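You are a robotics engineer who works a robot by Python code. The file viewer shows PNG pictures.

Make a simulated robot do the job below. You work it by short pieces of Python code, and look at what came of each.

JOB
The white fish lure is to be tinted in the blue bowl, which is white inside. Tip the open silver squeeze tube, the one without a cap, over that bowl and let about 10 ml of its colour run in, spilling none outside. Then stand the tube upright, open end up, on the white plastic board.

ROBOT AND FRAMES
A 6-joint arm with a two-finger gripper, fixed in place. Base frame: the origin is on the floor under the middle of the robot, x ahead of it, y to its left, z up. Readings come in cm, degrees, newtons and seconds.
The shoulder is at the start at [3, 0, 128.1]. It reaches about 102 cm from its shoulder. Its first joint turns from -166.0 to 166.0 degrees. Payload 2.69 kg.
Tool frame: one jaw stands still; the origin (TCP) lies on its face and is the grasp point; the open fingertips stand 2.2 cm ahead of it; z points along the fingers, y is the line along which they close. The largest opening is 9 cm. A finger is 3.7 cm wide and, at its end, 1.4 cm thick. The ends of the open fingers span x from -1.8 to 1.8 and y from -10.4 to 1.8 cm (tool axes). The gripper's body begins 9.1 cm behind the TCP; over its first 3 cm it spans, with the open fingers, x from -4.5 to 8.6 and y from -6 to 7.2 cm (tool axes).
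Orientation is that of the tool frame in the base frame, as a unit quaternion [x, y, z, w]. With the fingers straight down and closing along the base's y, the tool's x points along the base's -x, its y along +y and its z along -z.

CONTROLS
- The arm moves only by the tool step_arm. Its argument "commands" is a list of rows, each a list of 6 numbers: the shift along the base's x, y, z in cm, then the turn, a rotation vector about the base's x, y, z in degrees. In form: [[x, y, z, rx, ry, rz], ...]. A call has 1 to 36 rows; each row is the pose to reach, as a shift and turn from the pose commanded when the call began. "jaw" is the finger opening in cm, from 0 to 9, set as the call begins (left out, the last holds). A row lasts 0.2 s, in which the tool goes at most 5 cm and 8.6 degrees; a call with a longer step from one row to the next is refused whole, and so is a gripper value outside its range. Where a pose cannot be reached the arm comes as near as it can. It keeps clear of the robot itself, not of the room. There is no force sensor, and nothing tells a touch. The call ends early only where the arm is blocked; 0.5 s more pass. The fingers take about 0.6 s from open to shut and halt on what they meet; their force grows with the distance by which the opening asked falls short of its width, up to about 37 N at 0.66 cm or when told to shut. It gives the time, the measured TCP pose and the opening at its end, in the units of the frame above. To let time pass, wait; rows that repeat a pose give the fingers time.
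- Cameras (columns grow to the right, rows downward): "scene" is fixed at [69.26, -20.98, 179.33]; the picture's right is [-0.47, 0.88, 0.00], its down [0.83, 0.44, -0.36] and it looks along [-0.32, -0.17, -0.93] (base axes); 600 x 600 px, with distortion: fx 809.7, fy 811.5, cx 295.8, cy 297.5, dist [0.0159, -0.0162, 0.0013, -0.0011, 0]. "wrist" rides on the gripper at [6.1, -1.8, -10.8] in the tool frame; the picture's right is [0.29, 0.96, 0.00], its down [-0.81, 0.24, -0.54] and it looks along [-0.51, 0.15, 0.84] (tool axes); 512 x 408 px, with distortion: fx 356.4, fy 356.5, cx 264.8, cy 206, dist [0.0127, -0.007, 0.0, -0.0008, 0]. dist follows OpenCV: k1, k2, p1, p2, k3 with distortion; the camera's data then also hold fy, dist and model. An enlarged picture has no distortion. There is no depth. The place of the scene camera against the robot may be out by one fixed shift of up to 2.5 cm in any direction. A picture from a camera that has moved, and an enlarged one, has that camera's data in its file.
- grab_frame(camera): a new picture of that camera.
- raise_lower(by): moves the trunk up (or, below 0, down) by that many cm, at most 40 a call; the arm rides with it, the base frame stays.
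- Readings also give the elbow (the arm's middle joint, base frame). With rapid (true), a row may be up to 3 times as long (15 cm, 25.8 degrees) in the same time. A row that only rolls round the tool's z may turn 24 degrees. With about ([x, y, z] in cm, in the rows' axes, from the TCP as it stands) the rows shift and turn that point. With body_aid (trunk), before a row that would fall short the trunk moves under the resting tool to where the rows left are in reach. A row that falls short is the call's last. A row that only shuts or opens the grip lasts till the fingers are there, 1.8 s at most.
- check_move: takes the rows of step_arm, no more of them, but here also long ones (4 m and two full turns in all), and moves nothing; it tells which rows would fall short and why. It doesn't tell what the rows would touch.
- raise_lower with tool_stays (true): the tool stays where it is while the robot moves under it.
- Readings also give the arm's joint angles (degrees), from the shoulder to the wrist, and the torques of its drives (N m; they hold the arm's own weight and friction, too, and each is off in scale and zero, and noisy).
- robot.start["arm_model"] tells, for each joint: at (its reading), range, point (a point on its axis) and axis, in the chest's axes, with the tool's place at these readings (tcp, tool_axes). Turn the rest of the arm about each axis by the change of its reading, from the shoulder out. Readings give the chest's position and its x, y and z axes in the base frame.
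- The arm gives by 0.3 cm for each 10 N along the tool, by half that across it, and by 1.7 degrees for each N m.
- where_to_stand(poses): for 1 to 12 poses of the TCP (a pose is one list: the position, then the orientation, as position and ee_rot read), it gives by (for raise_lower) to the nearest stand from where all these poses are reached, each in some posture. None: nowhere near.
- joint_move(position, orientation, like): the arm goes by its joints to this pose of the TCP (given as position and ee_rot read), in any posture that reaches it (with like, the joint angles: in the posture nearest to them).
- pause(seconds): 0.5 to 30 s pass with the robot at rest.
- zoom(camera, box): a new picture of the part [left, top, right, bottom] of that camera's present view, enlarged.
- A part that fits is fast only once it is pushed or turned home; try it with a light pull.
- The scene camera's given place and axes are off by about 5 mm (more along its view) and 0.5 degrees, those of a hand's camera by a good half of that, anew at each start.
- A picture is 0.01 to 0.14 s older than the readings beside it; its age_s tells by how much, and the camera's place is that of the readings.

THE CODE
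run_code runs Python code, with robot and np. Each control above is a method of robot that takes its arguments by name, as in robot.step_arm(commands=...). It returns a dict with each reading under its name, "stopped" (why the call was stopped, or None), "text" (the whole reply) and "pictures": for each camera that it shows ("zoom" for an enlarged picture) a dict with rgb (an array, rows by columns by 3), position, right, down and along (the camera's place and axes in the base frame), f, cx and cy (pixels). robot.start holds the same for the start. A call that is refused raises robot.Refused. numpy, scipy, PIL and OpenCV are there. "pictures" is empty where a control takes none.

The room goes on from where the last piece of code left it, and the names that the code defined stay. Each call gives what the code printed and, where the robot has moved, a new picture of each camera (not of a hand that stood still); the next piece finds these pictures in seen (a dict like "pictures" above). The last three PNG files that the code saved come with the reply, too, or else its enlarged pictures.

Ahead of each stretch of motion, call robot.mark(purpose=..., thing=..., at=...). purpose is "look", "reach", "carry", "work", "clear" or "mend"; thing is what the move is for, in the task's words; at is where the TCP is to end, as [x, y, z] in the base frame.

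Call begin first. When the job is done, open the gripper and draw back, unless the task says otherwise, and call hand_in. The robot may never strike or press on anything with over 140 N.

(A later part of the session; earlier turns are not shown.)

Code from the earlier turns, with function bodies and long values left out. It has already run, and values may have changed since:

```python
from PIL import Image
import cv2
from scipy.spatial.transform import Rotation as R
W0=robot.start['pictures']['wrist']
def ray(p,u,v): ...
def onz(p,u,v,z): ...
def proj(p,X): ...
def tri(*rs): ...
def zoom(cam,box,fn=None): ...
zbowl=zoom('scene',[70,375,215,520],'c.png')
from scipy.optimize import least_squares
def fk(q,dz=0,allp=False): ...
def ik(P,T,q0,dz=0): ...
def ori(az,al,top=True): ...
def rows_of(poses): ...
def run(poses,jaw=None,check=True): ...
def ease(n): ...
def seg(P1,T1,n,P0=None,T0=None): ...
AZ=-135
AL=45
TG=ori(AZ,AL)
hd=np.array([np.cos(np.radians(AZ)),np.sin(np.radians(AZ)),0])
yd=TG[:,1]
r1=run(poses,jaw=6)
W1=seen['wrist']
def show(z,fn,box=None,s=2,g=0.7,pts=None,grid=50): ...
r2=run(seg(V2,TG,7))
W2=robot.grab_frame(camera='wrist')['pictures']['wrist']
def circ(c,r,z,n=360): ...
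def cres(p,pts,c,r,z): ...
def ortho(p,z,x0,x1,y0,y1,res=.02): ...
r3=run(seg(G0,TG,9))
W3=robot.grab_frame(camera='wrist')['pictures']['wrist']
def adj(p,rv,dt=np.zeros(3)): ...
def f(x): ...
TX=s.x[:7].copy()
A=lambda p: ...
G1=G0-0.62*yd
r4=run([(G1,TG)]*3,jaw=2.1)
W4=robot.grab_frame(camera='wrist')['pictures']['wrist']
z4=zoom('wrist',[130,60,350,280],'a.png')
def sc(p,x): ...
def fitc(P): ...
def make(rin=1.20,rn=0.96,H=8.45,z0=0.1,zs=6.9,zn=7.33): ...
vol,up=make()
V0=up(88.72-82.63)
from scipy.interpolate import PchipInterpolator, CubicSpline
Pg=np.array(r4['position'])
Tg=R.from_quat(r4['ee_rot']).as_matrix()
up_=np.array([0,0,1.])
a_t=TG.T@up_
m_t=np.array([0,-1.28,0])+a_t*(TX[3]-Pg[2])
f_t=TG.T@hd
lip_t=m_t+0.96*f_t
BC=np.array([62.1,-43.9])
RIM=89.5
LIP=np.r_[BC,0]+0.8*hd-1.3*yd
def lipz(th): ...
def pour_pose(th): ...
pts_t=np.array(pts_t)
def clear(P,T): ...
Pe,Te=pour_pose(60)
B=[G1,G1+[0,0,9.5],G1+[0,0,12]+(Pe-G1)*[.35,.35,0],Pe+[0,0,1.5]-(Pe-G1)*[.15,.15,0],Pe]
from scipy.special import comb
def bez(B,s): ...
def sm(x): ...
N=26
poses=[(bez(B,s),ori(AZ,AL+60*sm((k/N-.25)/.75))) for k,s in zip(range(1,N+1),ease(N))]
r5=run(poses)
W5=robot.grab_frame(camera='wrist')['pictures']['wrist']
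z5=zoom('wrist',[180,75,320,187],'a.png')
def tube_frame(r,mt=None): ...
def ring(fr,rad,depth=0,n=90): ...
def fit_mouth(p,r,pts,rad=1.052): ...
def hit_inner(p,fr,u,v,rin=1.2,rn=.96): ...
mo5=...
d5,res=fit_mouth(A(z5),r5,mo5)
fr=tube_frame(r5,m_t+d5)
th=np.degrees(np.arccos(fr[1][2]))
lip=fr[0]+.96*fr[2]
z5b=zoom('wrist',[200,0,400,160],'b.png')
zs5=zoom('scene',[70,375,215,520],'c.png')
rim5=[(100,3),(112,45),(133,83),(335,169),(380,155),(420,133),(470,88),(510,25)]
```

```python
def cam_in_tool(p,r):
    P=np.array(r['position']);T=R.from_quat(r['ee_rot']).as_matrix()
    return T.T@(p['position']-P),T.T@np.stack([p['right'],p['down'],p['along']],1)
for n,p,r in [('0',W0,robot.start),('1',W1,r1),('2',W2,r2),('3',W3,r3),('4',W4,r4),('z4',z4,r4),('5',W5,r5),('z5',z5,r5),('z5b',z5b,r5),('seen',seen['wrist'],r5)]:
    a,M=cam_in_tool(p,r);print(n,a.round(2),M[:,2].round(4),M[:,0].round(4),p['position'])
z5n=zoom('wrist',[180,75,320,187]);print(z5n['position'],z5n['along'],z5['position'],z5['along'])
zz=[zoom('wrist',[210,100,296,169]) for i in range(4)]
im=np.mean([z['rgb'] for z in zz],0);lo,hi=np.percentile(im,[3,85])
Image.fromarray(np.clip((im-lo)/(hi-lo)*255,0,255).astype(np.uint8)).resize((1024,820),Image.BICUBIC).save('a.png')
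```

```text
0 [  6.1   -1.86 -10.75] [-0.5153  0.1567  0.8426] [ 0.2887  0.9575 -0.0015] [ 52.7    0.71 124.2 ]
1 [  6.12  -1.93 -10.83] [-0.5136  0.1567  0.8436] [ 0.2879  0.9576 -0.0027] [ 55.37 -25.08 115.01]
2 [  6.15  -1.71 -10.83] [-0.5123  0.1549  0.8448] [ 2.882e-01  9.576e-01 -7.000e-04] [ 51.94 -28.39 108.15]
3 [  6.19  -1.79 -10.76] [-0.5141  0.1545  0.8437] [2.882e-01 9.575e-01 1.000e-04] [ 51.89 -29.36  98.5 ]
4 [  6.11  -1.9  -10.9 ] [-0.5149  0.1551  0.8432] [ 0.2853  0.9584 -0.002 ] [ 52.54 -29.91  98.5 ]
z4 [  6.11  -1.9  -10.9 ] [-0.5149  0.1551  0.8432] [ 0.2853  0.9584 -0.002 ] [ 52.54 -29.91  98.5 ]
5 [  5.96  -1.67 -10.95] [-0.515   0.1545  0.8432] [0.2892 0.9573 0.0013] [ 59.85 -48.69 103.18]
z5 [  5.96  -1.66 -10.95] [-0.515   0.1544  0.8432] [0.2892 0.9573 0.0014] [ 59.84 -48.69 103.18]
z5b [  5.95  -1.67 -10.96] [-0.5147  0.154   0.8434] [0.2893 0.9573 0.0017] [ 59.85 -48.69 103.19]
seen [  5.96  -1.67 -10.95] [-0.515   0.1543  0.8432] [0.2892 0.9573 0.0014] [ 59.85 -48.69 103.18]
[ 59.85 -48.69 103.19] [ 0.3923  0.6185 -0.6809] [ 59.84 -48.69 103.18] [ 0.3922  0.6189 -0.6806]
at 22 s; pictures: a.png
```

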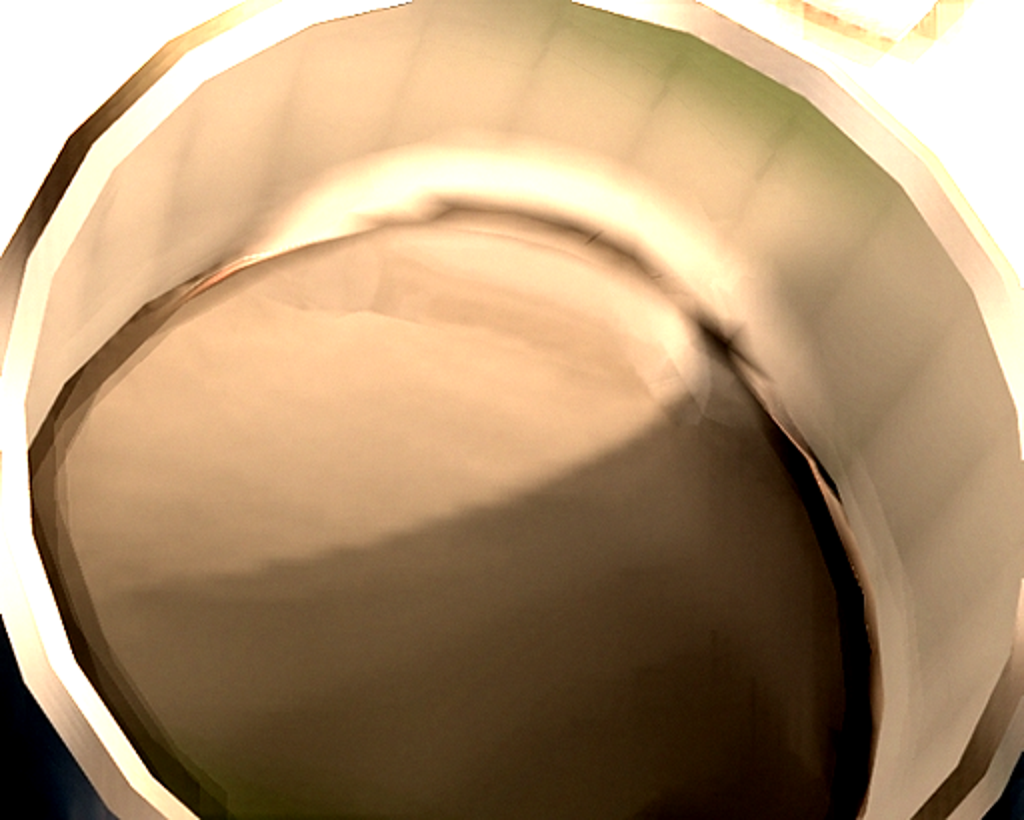

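```python
import time
robot.mark(purpose='work',thing='pour colour from the tube into the blue bowl',at=[float(v) for v in pour_pose(78.5)[0]])
sN=np.arange(1,19)/18
ths=60+15*PchipInterpolator([0,.12,.4,.85,1],[0,.1,.5,.94,1])(sN)
r6=run([pour_pose(t) for t in ths])
frames=[]
for i in range(6):
    g=robot.zoom(camera='wrist',box=[170,0,350,190]);frames.append(g['pictures']['zoom']);print(g.get('t'),end=' ')
    time.sleep(.3)
Image.fromarray(np.vstack([np.hstack([f_['rgb'] for f_ in frames[:3]]),np.hstack([f_['rgb'] for f_ in frames[3:]])])).save('a.png')
zs6=zoom('scene',[70,375,215,520],'b.png')
z6=zoom('wrist',[180,75,320,187]);show(z6,'c.png',[90,40,460,410],3,g=.5)
```

```text
t 26.0 pos [64.92, -41.11, 93.52] err [0.06 0.06 0.03] rot err [0.39 0.16 0.16] grip 2.26 stopped None q [43.0, 76.1, 0.0, 51.0, 36.3, 57.8, -109.3]
None None None None None None
at 30 s; pictures: scene, wrist, a.png, b.png, c.png
```

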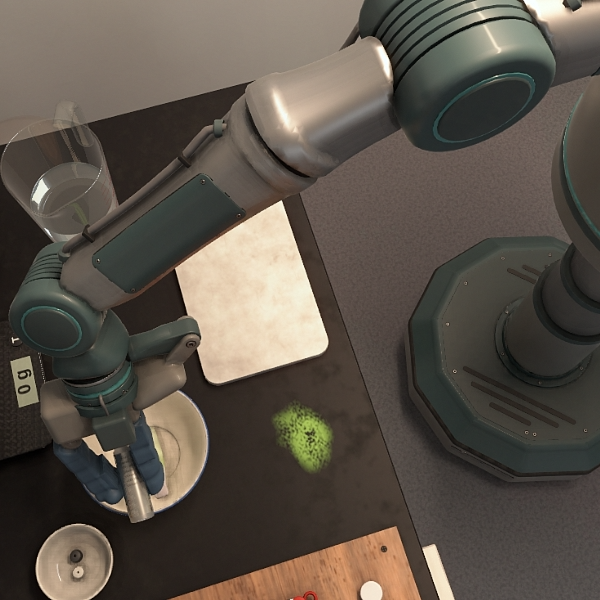

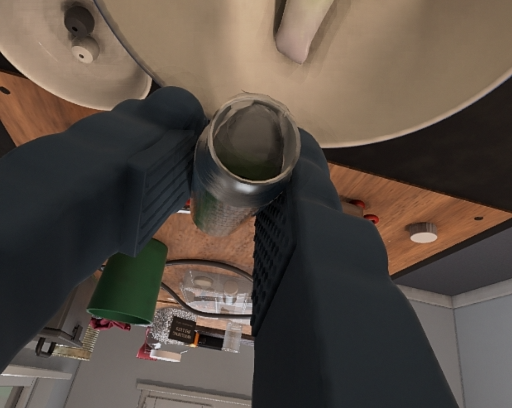

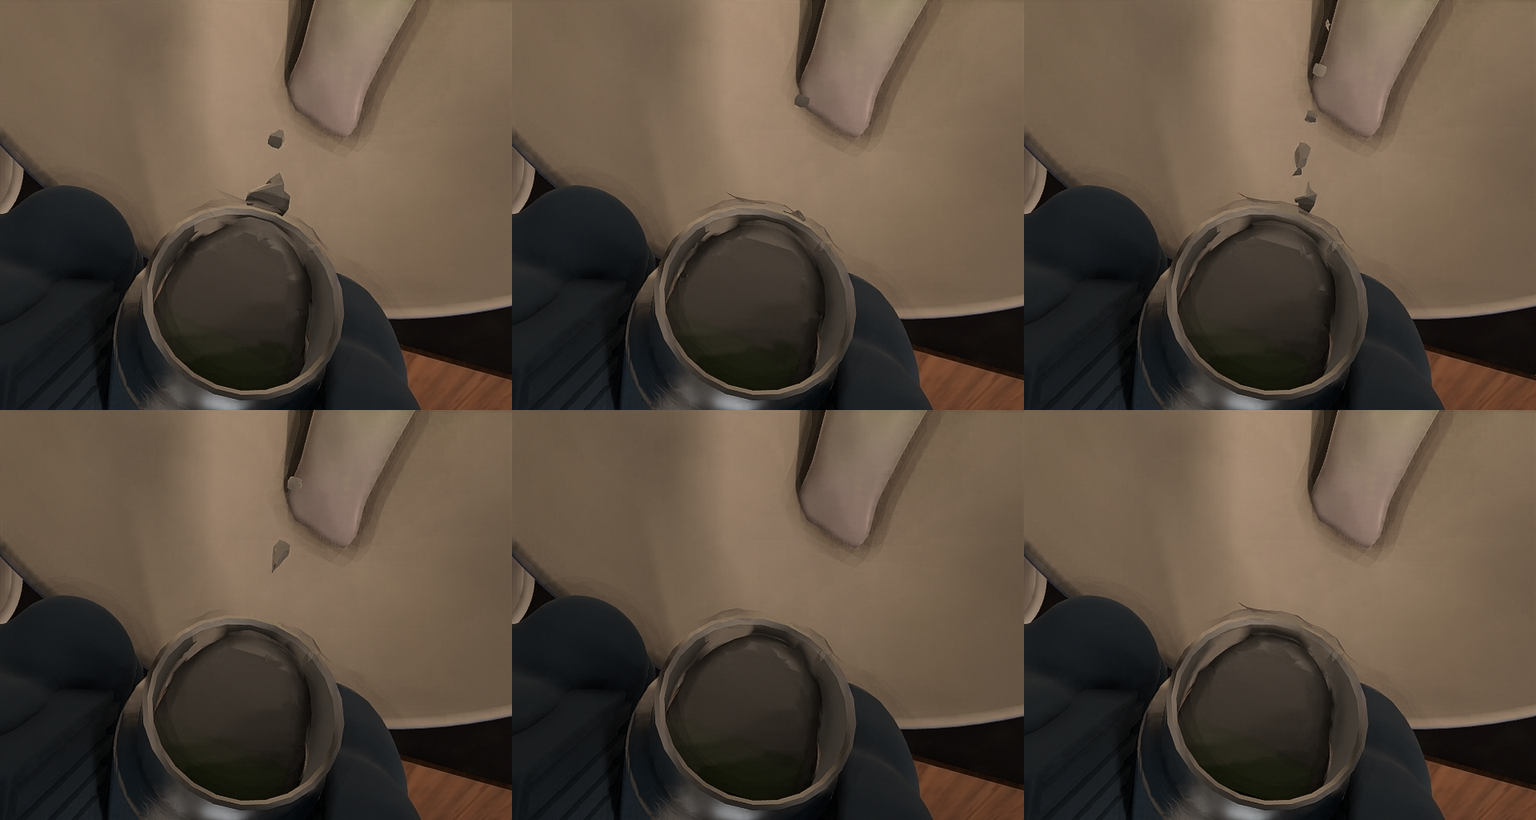

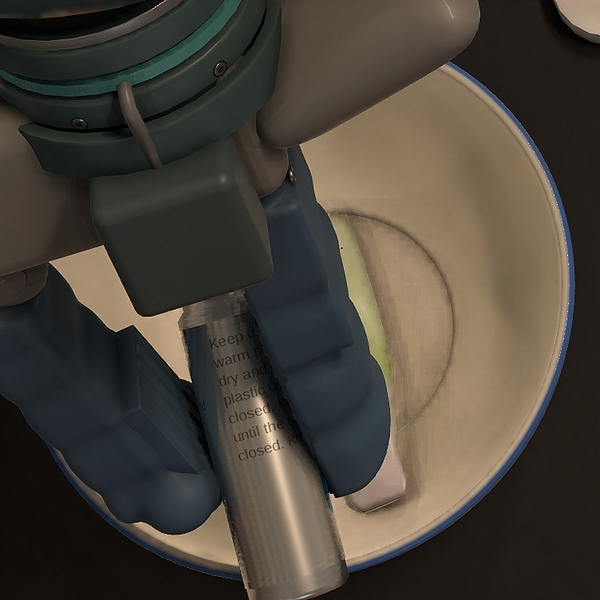

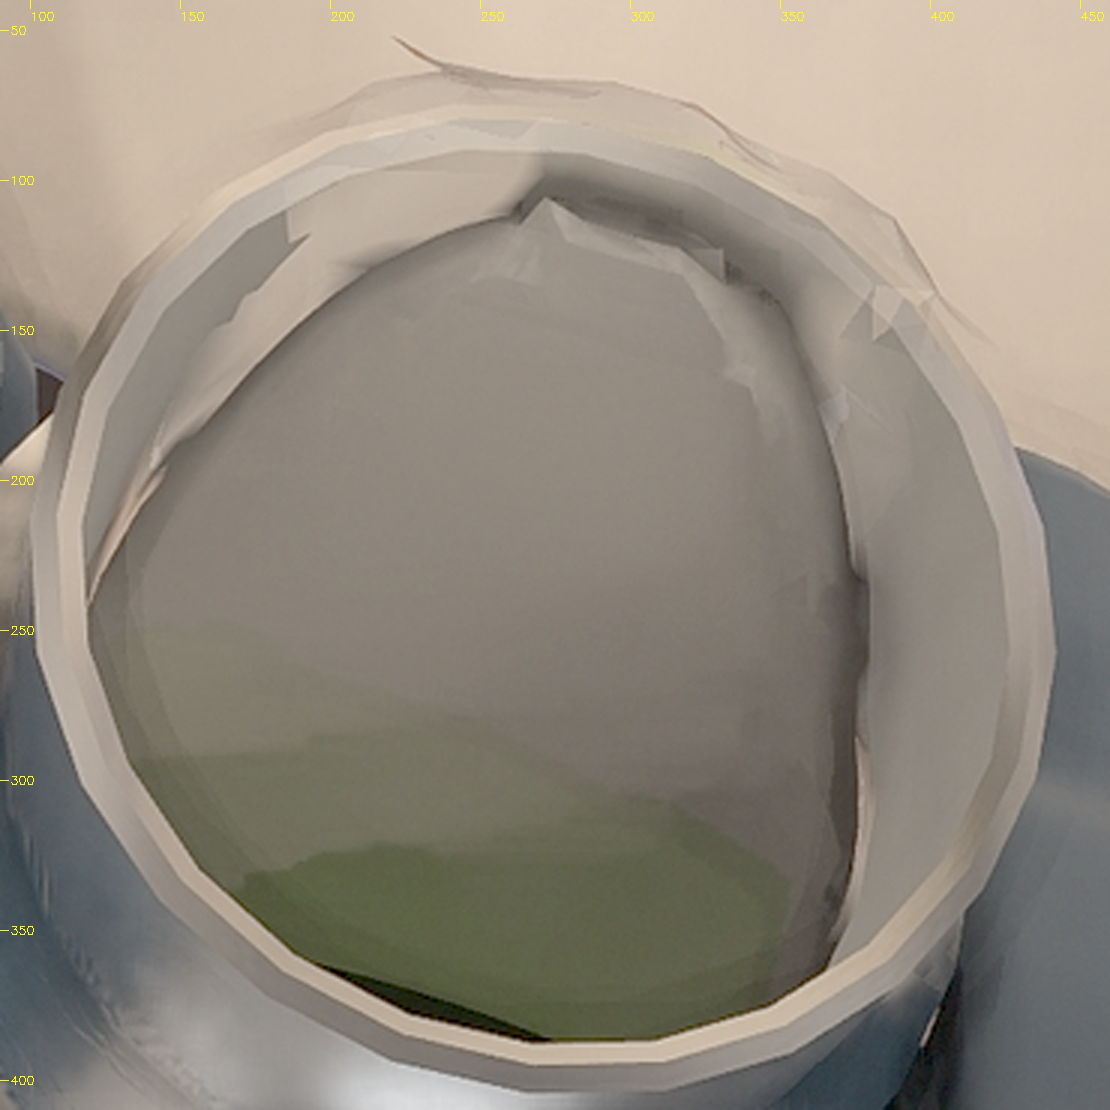

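```python
CT=np.array([6.1,-1.8,-10.8])
Mc=np.mean([cam_in_tool(p,r)[1] for p,r in [(W0,robot.start),(W1,r1),(W2,r2),(W3,r3),(W4,r4),(W5,r5)]],0)
U,_,Vt=np.linalg.svd(Mc);Mc=U@Vt
def fixcam(p,P,T):
    q=dict(p);M=T@Mc;q['right'],q['down'],q['along']=M.T;q['position']=P+T@CT;return A(q)
def rd(P,T): return {'position':P,'ee_rot':R.from_matrix(T).as_quat()}
r_=rd(*pour_pose(60));p_=fixcam(z5,*pour_pose(60))
dM,res=fit_mouth(p_,r_,mo5);print(dM)
MT=m_t+dM
def heads(z,th,pts):
    P,T=pour_pose(th);p=fixcam(z,P,T);fr=tube_frame(rd(P,T),MT);lip=fr[0]+.96*fr[2]
    for u,v in pts:
        X,d=hit_inner(p,fr,u,v);print((u,v),'depth',round(d,2),'head',round(X[2]-lip[2],3),'V',round(vol(th,X[2]-lip[2]),2))
heads(z6,75,[(120,238),(145,195),(190,145),(230,118),(262,112),(300,115),(345,138),(368,190),(376,235),(377,290),(372,340)])
def pool_edge(z):
    g=cv2.GaussianBlur(z['rgb'].astype(np.float32).mean(2),(0,0),1.2);out=[]
    for a in (-60,-45,-30,-15,0,15,30):
        rs=np.arange(105,175,.25);prof=[]
        for da in np.arange(-4,4.1,1):
            t=np.radians(a+da);prof.append(cv2.remap(g,(333+rs*np.cos(t)).astype(np.float32)[None],(333+rs*np.sin(t)).astype(np.float32)[None],cv2.INTER_LINEAR)[0])
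        pr=np.mean(prof,0);pr=pr-cv2.GaussianBlur(pr[None],(0,0),20)[0];out.append(rs[np.argmin(pr)])
    return np.array(out)
zs6b=zoom('scene',[70,375,215,520])
for z in (zbowl,zs5,zs6,zs6b):print(pool_edge(z))
cr=lambda z:np.clip((z['rgb'][190:480,320:490].astype(float)-60)*2,0,255).astype(np.uint8)
Image.fromarray(np.hstack([cr(z) for z in (zbowl,zs5,zs6,zs6b)])).resize((1360,580),Image.BICUBIC).save('a.png')
z6b=zoom('wrist',[180,75,320,187]);show(z6b,'b.png',[90,40,460,410],2,g=.5)
```

```text
[-0.06076697  0.17486309  0.02513924]
(120, 238) depth 2.49 head -0.404 V 14.67
(145, 195) depth 1.01 head 0.216 V 24.21
(190, 145) depth 0.61 head 0.072 V 22.08
(230, 118) depth 0.35 head 0.008 V 21.09
(262, 112) depth 0.28 head -0.043 V 20.3
(300, 115) depth 0.23 head -0.059 V 20.06
(345, 138) depth 0.24 head -0.012 V 20.78
(368, 190) depth 0.55 head 0.053 V 21.78
(376, 235) depth 0.83 head 0.146 V 23.19
(377, 290) depth 1.81 head -0.132 V 18.91
(372, 340) depth 2.18 head 0.027 V 21.39
[122.5  123.25 123.   121.75 120.   118.75 117.75]
[122.5  123.25 123.   121.75 120.   118.75 117.75]
[122.5  123.25 123.   121.75 120.   118.75 117.75]
[122.5  123.25 123.   121.75 120.   118.75 117.75]
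at 33 s; pictures: a.png, b.png
```

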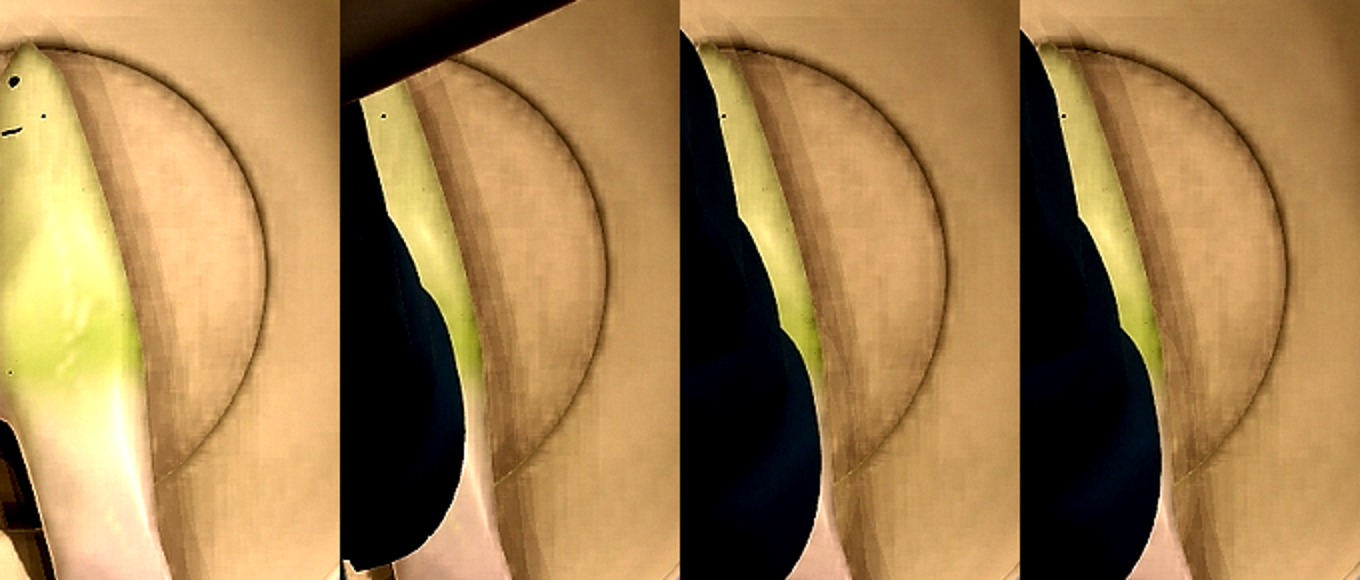

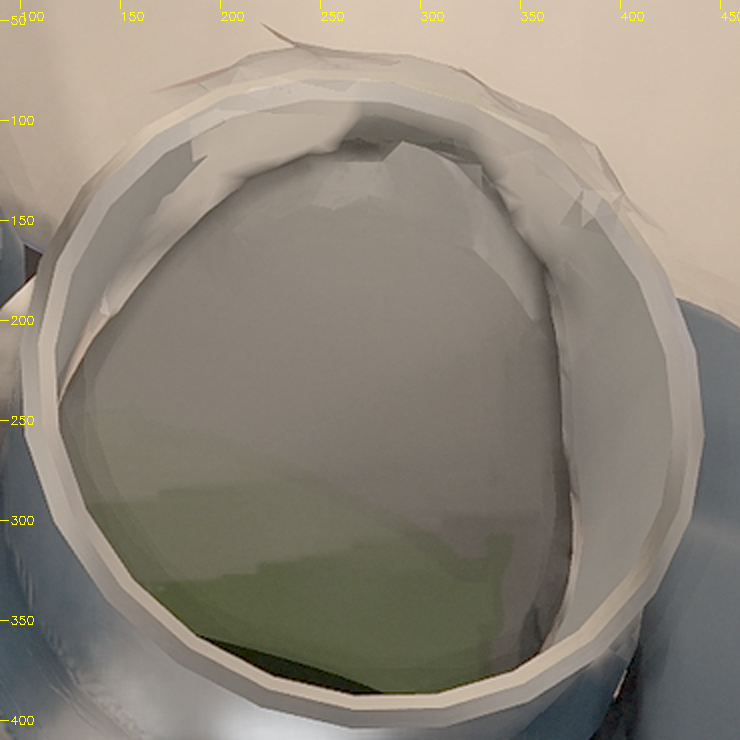

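```python
def avg(cam,box,n=4):
    zz=[zoom(cam,box) for i in range(n)];z=dict(zz[0]);z['rgb']=np.mean([q['rgb'].astype(np.float32) for q in zz],0);return z
def stretch(im,lo=2,hi=98):
    a,b=np.percentile(im,[lo,hi]);return np.clip((im-a)/(b-a)*255,0,255).astype(np.uint8)
zp=avg('scene',[110,410,210,510])
Image.fromarray(stretch(zp['rgb'],35,99)).resize((1200,1200),Image.BICUBIC).save('a.png')
zq=avg('scene',[70,375,215,520])
a=zq['rgb'].mean(2);b=zbowl['rgb'].astype(np.float32).mean(2)
d=np.log(a+5)-np.log(b+5);d=d-cv2.GaussianBlur(d,(0,0),12)
Image.fromarray(np.clip(128+cv2.GaussianBlur(d,(0,0),.8)*900,0,255).astype(np.uint8)[150:560,290:590]).resize((750,1025),Image.BICUBIC).save('b.png')
zw=avg('wrist',[150,0,400,250]);Image.fromarray(stretch(zw['rgb'])).resize((1024,820),Image.BICUBIC).save('c.png')
```

```text
at 38 s; pictures: a.png, b.png, c.png
```

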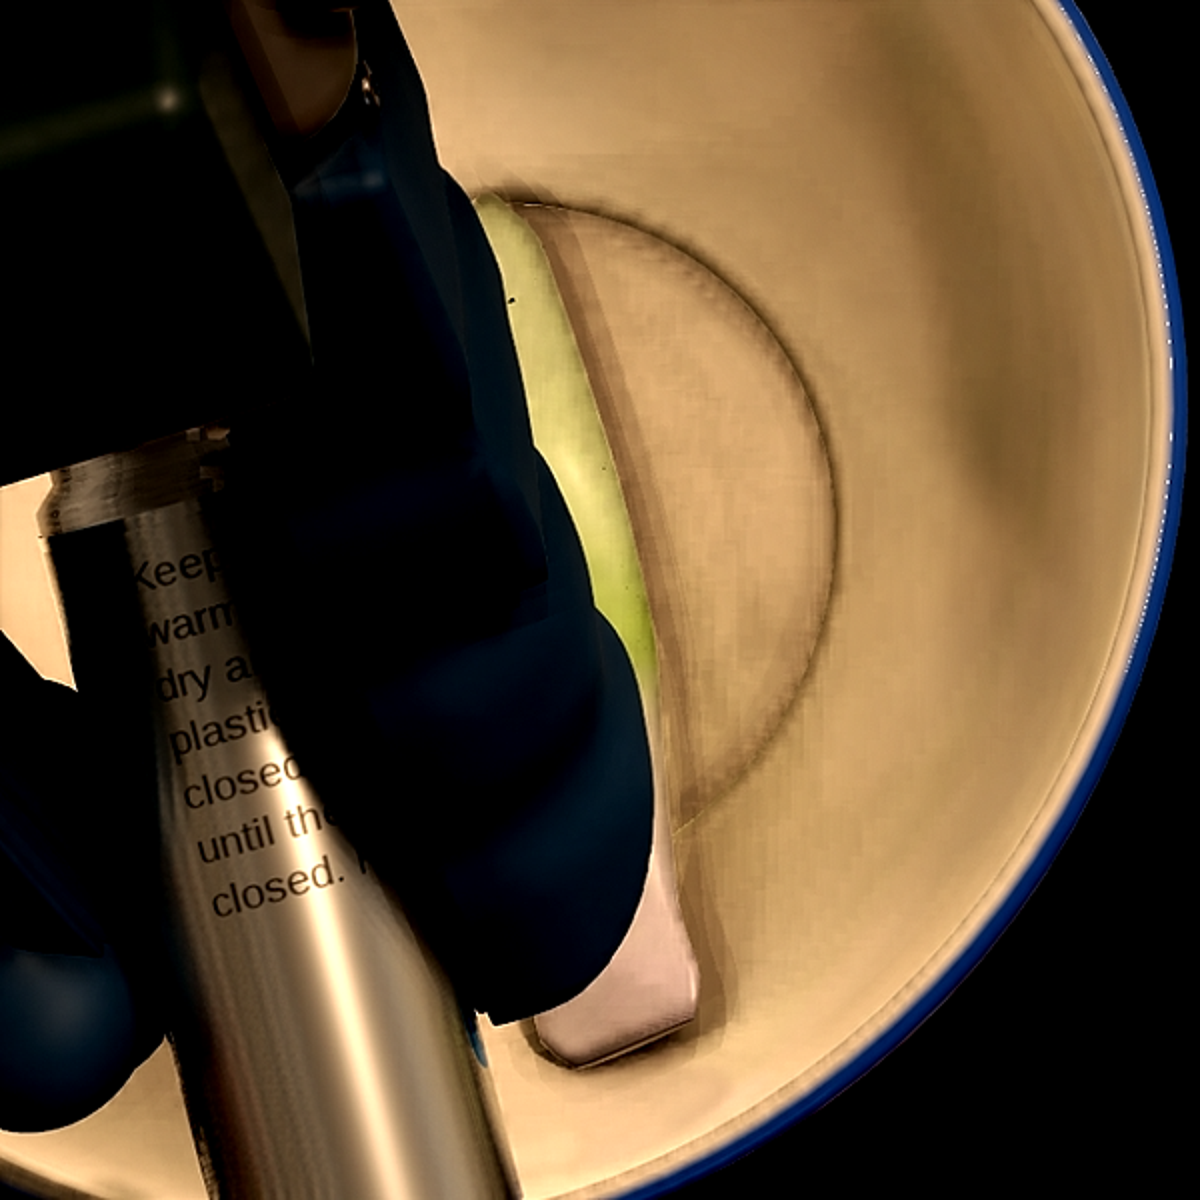

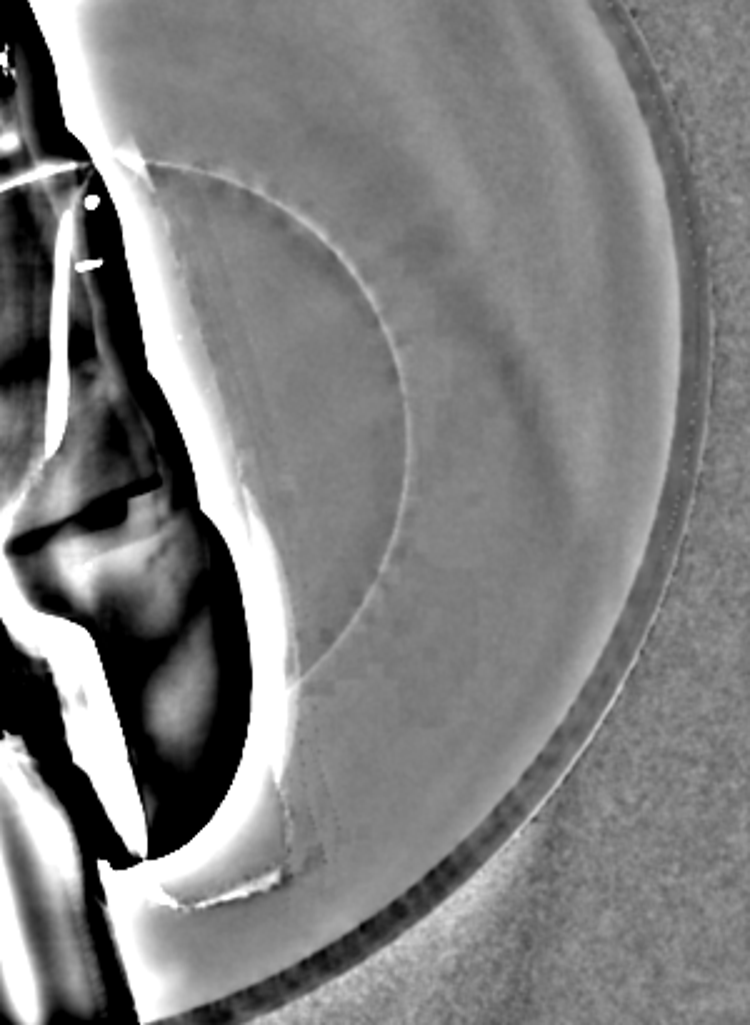

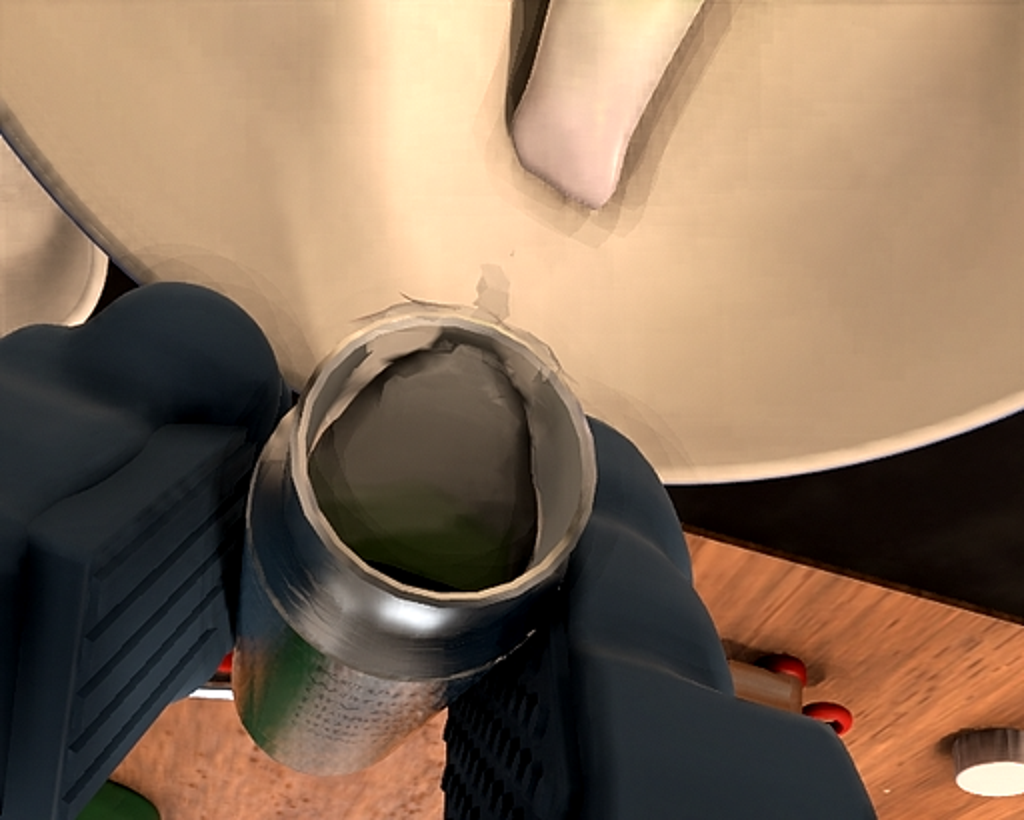

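```python
r7=run([pour_pose(75+4*s) for s in ease(8)])
frames=[]
for i in range(6):
    frames.append(zoom('wrist',[170,0,350,190]))
    time.sleep(.3)
Image.fromarray(np.vstack([np.hstack([f_['rgb'] for f_ in frames[:3]]),np.hstack([f_['rgb'] for f_ in frames[3:]])])).save('a.png')
zs7=zoom('scene',[70,375,215,520],'b.png');print(pool_edge(zs7))
z7=zoom('wrist',[180,75,320,187]);show(z7,'c.png',[90,40,460,410],2,g=.5)
```

```text
t 42.7 pos [64.92, -41.07, 93.47] err [0.05 0.09 0.  ] rot err [ 0.06 -0.01  0.31] grip 2.26 stopped None q [44.1, 76.9, 0.0, 51.0, 40.9, 59.0, -113.2]
[122.5  123.25 123.   121.75 120.   118.75 117.75]
at 46 s; pictures: scene, wrist, a.png, b.png, c.png
```

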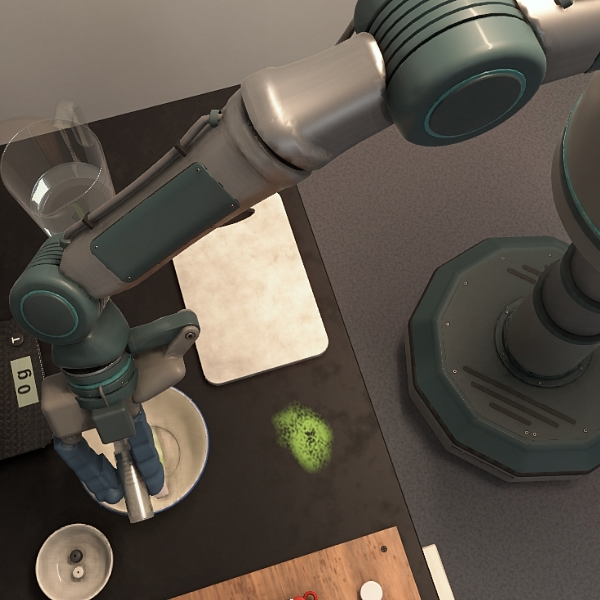

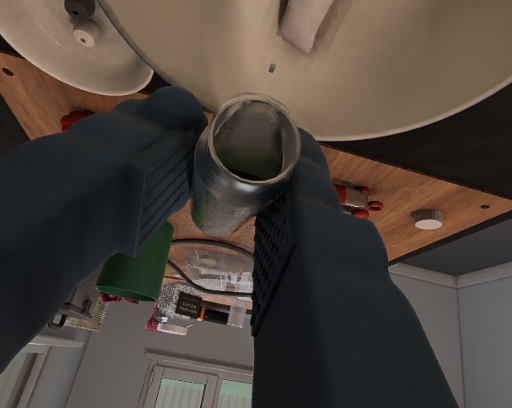

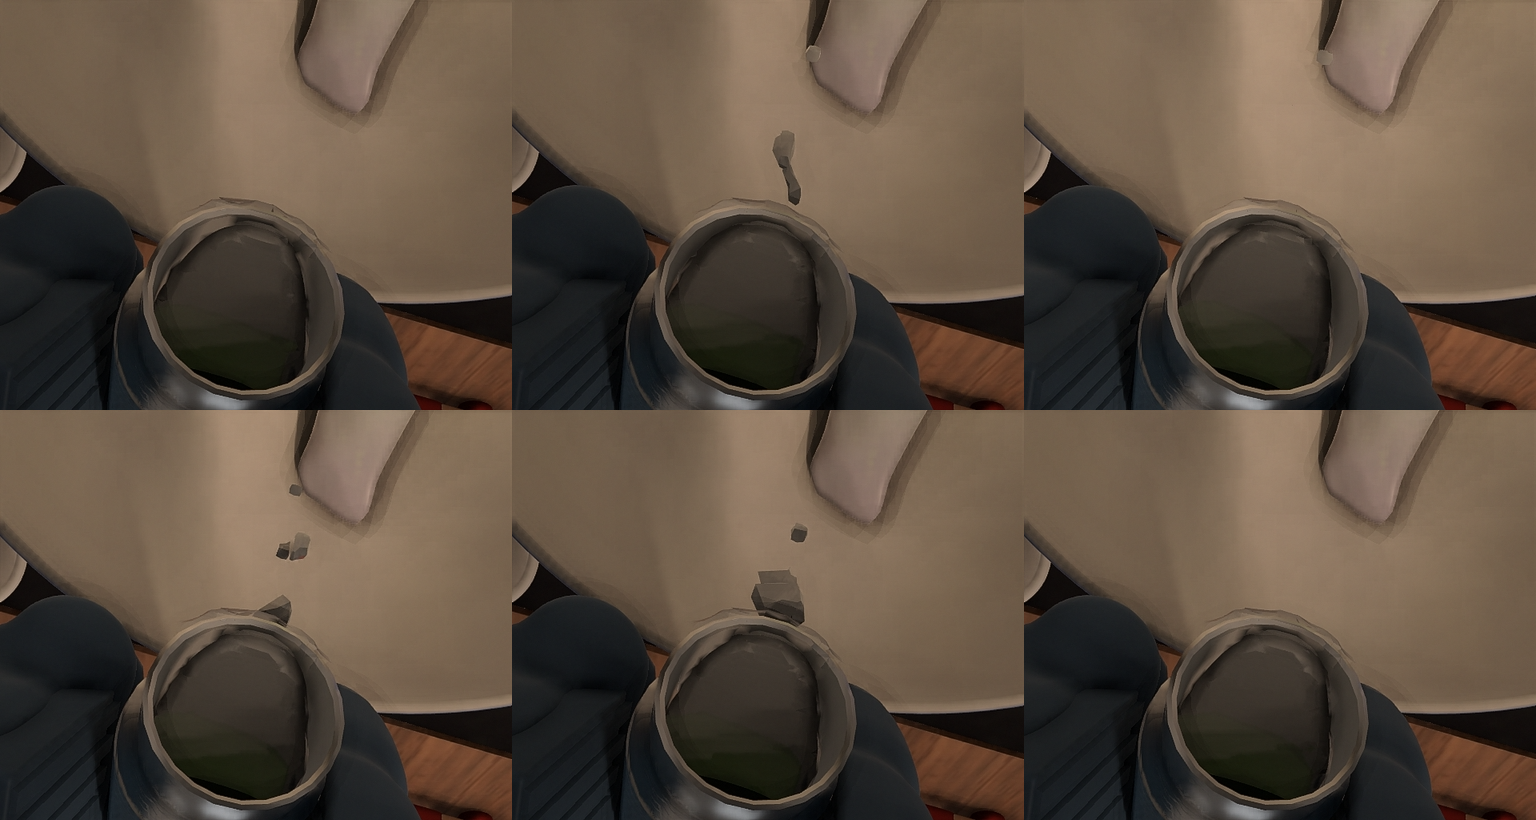

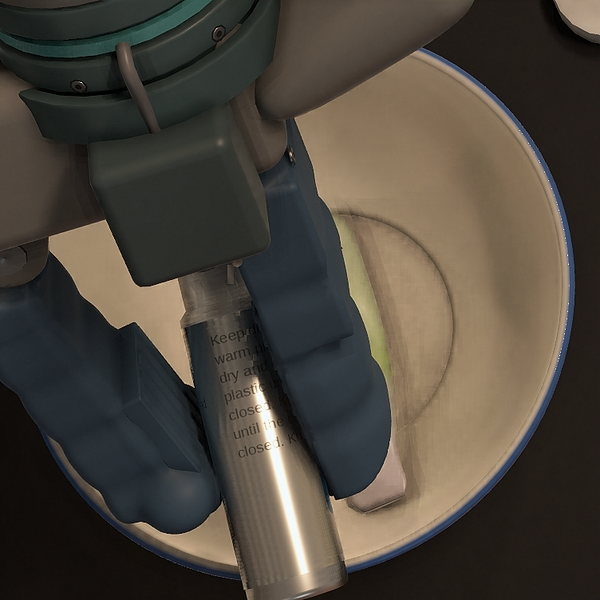

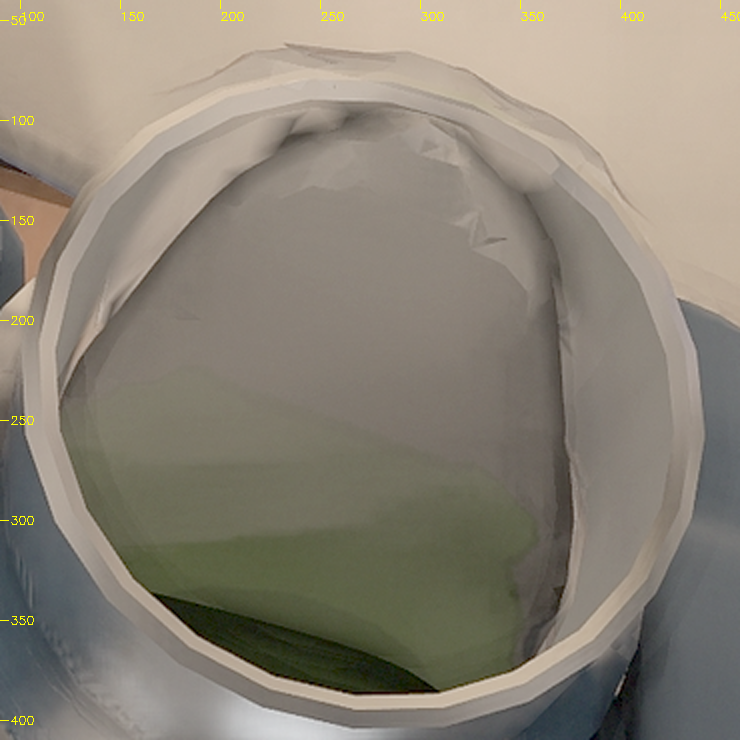

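```python
heads(z7,79,[(145,190),(190,142),(230,112),(345,133),(368,190),(375,250)])
fr_=[]
for i in range(6):
    fr_.append(zoom('wrist',[180,55,320,187]));time.sleep(.5)
Image.fromarray(np.vstack([np.hstack([stretch(f_['rgb'],5,99) for f_ in fr_[:3]]),np.hstack([stretch(f_['rgb'],5,99) for f_ in fr_[3:]])])).save('a.png')
z7b=zoom('wrist',[180,75,320,187]);show(z7b,'c.png',[90,40,460,410],2,g=.5)
zs7b=zoom('scene',[70,375,215,520],'b.png');print(pool_edge(zs7b))
```

```text
(145, 190) depth 0.9 head 0.325 V 21.48
(190, 142) depth 0.56 head 0.131 V 18.02
(230, 112) depth 0.26 head 0.057 V 16.69
(345, 133) depth 0.19 head 0.013 V 15.92
(368, 190) depth 0.55 head 0.093 V 17.35
(375, 250) depth 0.95 head 0.238 V 19.93
[122.5  123.25 123.   121.75 120.   118.75 117.75]
at 54 s; pictures: a.png, c.png, b.png
```

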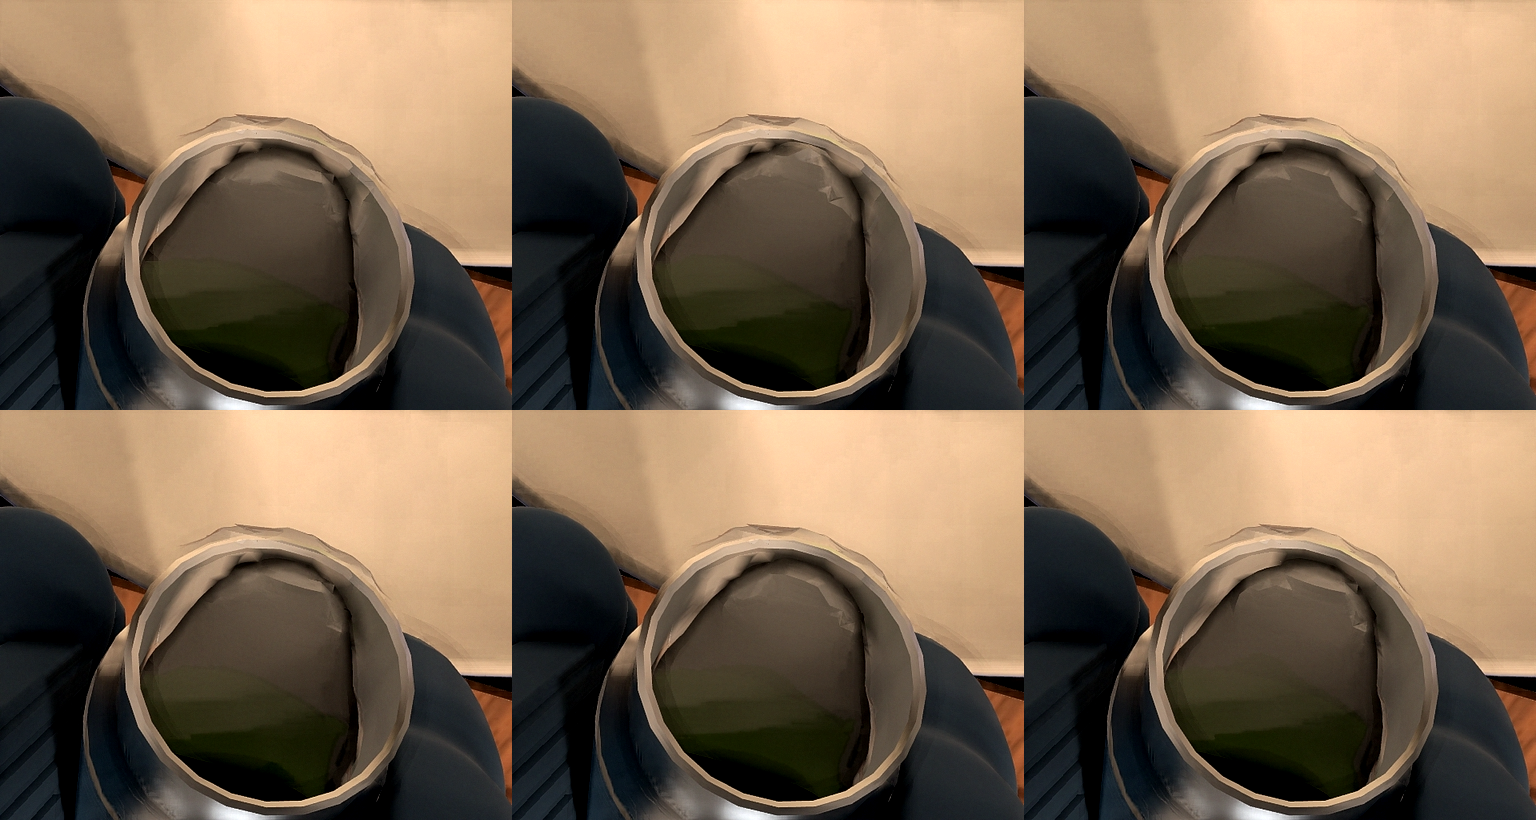

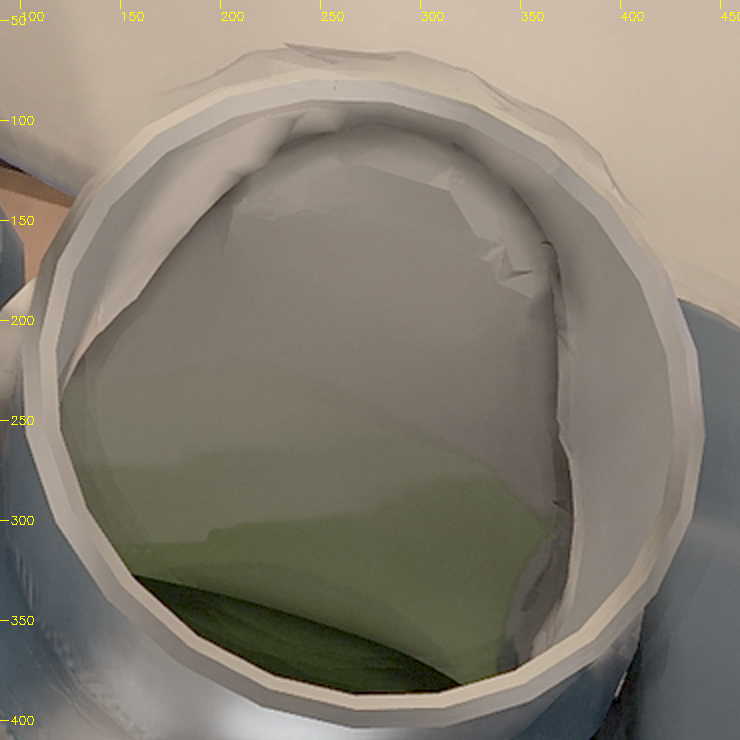

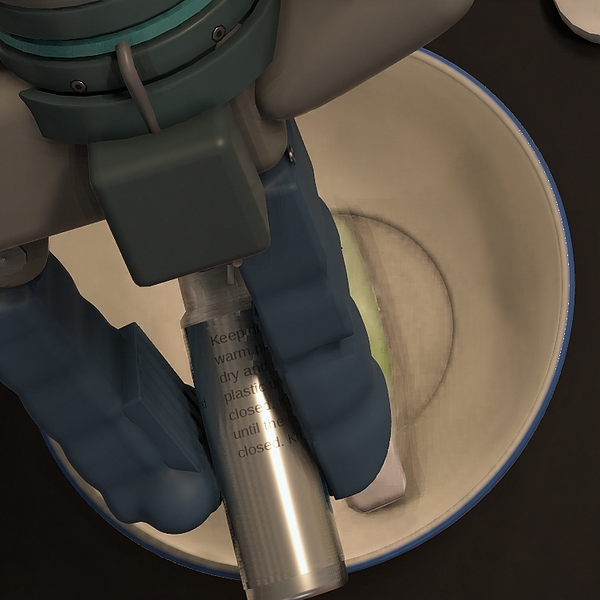

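```python
r8=run([pour_pose(79+1.5*s) for s in ease(4)])
fr_=[]
for i in range(9):
    fr_.append(zoom('wrist',[170,0,350,190]));time.sleep(.45)
Image.fromarray(np.vstack([np.hstack([f_['rgb'] for f_ in fr_[i:i+3]]) for i in (0,3,6)])).save('a.png')
z8=zoom('wrist',[180,75,320,187]);show(z8,'c.png',[90,40,460,410],2,g=.5)
zs8=zoom('scene',[70,375,215,520],'b.png');print(pool_edge(zs8))
```

```text
t 58.0 pos [64.78, -41.14, 93.6] err [-0.09  0.02  0.01] rot err [0.15 0.26 0.15] grip 2.24 stopped None q [44.4, 77.3, 0.0, 50.3, 42.0, 60.1, -113.9]
[122.5  123.25 123.   121.75 120.   118.75 117.75]
at 65 s; pictures: scene, wrist, a.png, c.png, b.png
```

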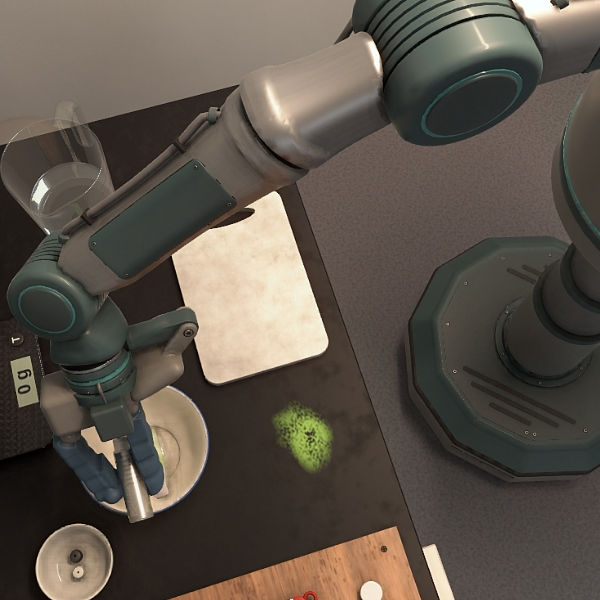

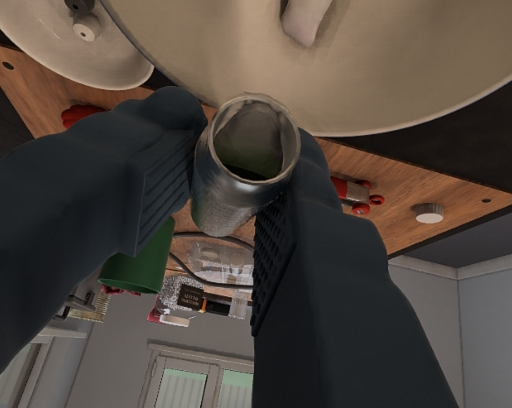

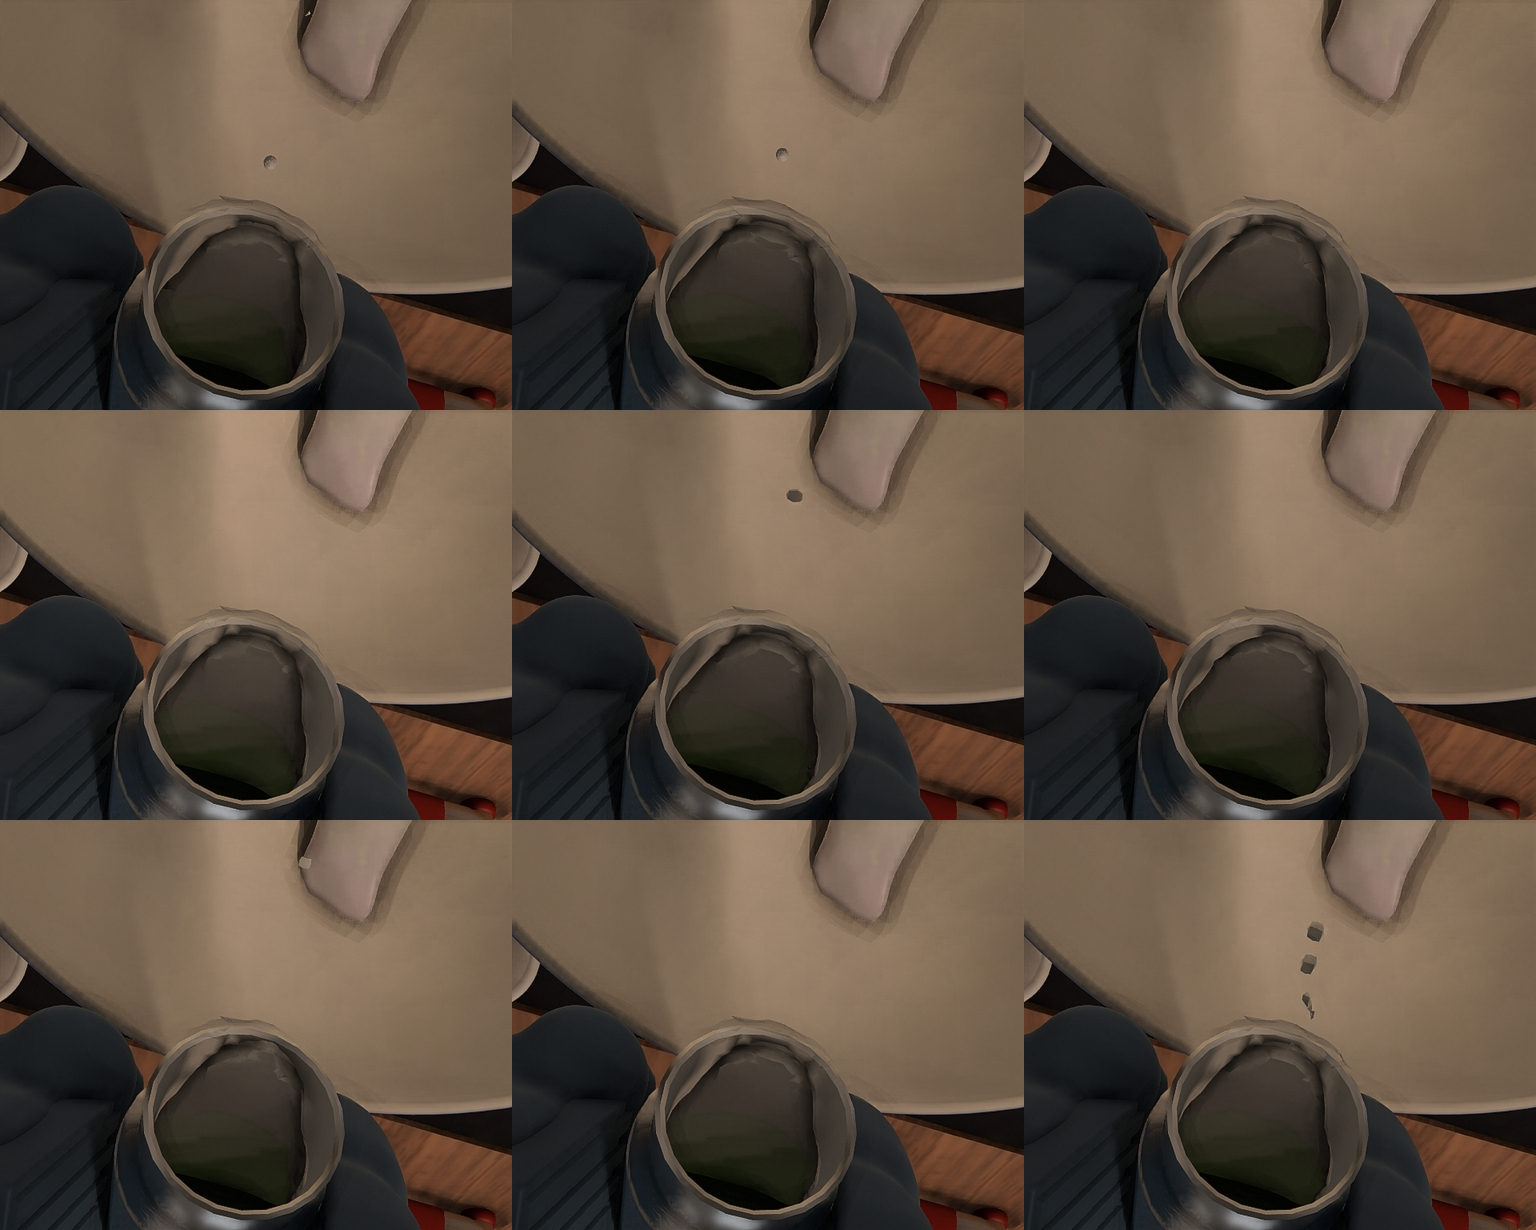

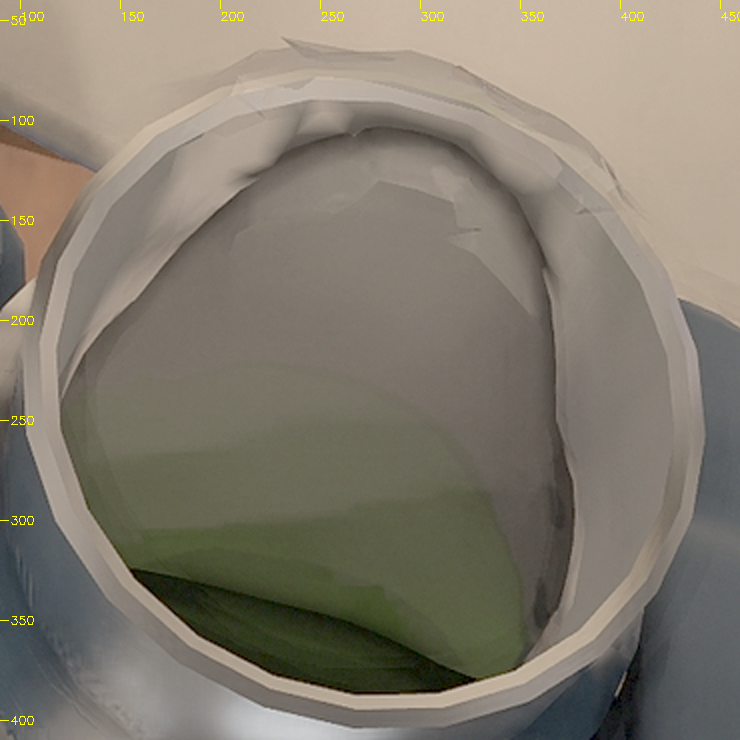

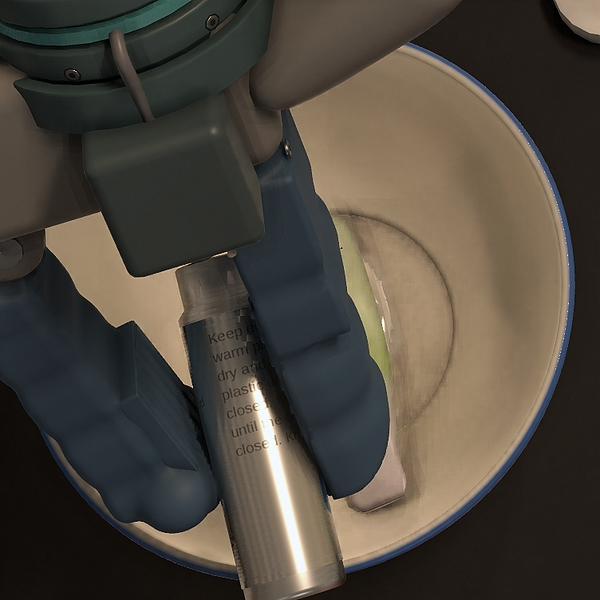

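```python
r9=run([pour_pose(80.5-40.5*s) for s in ease(13)])
time.sleep(1.5)
z9=zoom('wrist',[180,75,320,187]);show(z9,'a.png',[90,40,460,410],3,g=.5)
z9b=zoom('wrist',[160,0,400,190],'b.png')
zs9=zoom('scene',[70,375,215,520],'c.png')
```

```text
t 70.5 pos [63.98, -41.85, 95.08] err [-0.18  0.02  0.12] rot err [ 0.23 -0.07 -0.19] grip 2.24 stopped None q [33.0, 73.8, 0.0, 48.1, -5.4, 59.0, -75.0]
at 74 s; pictures: scene, wrist, a.png, b.png, c.png
```

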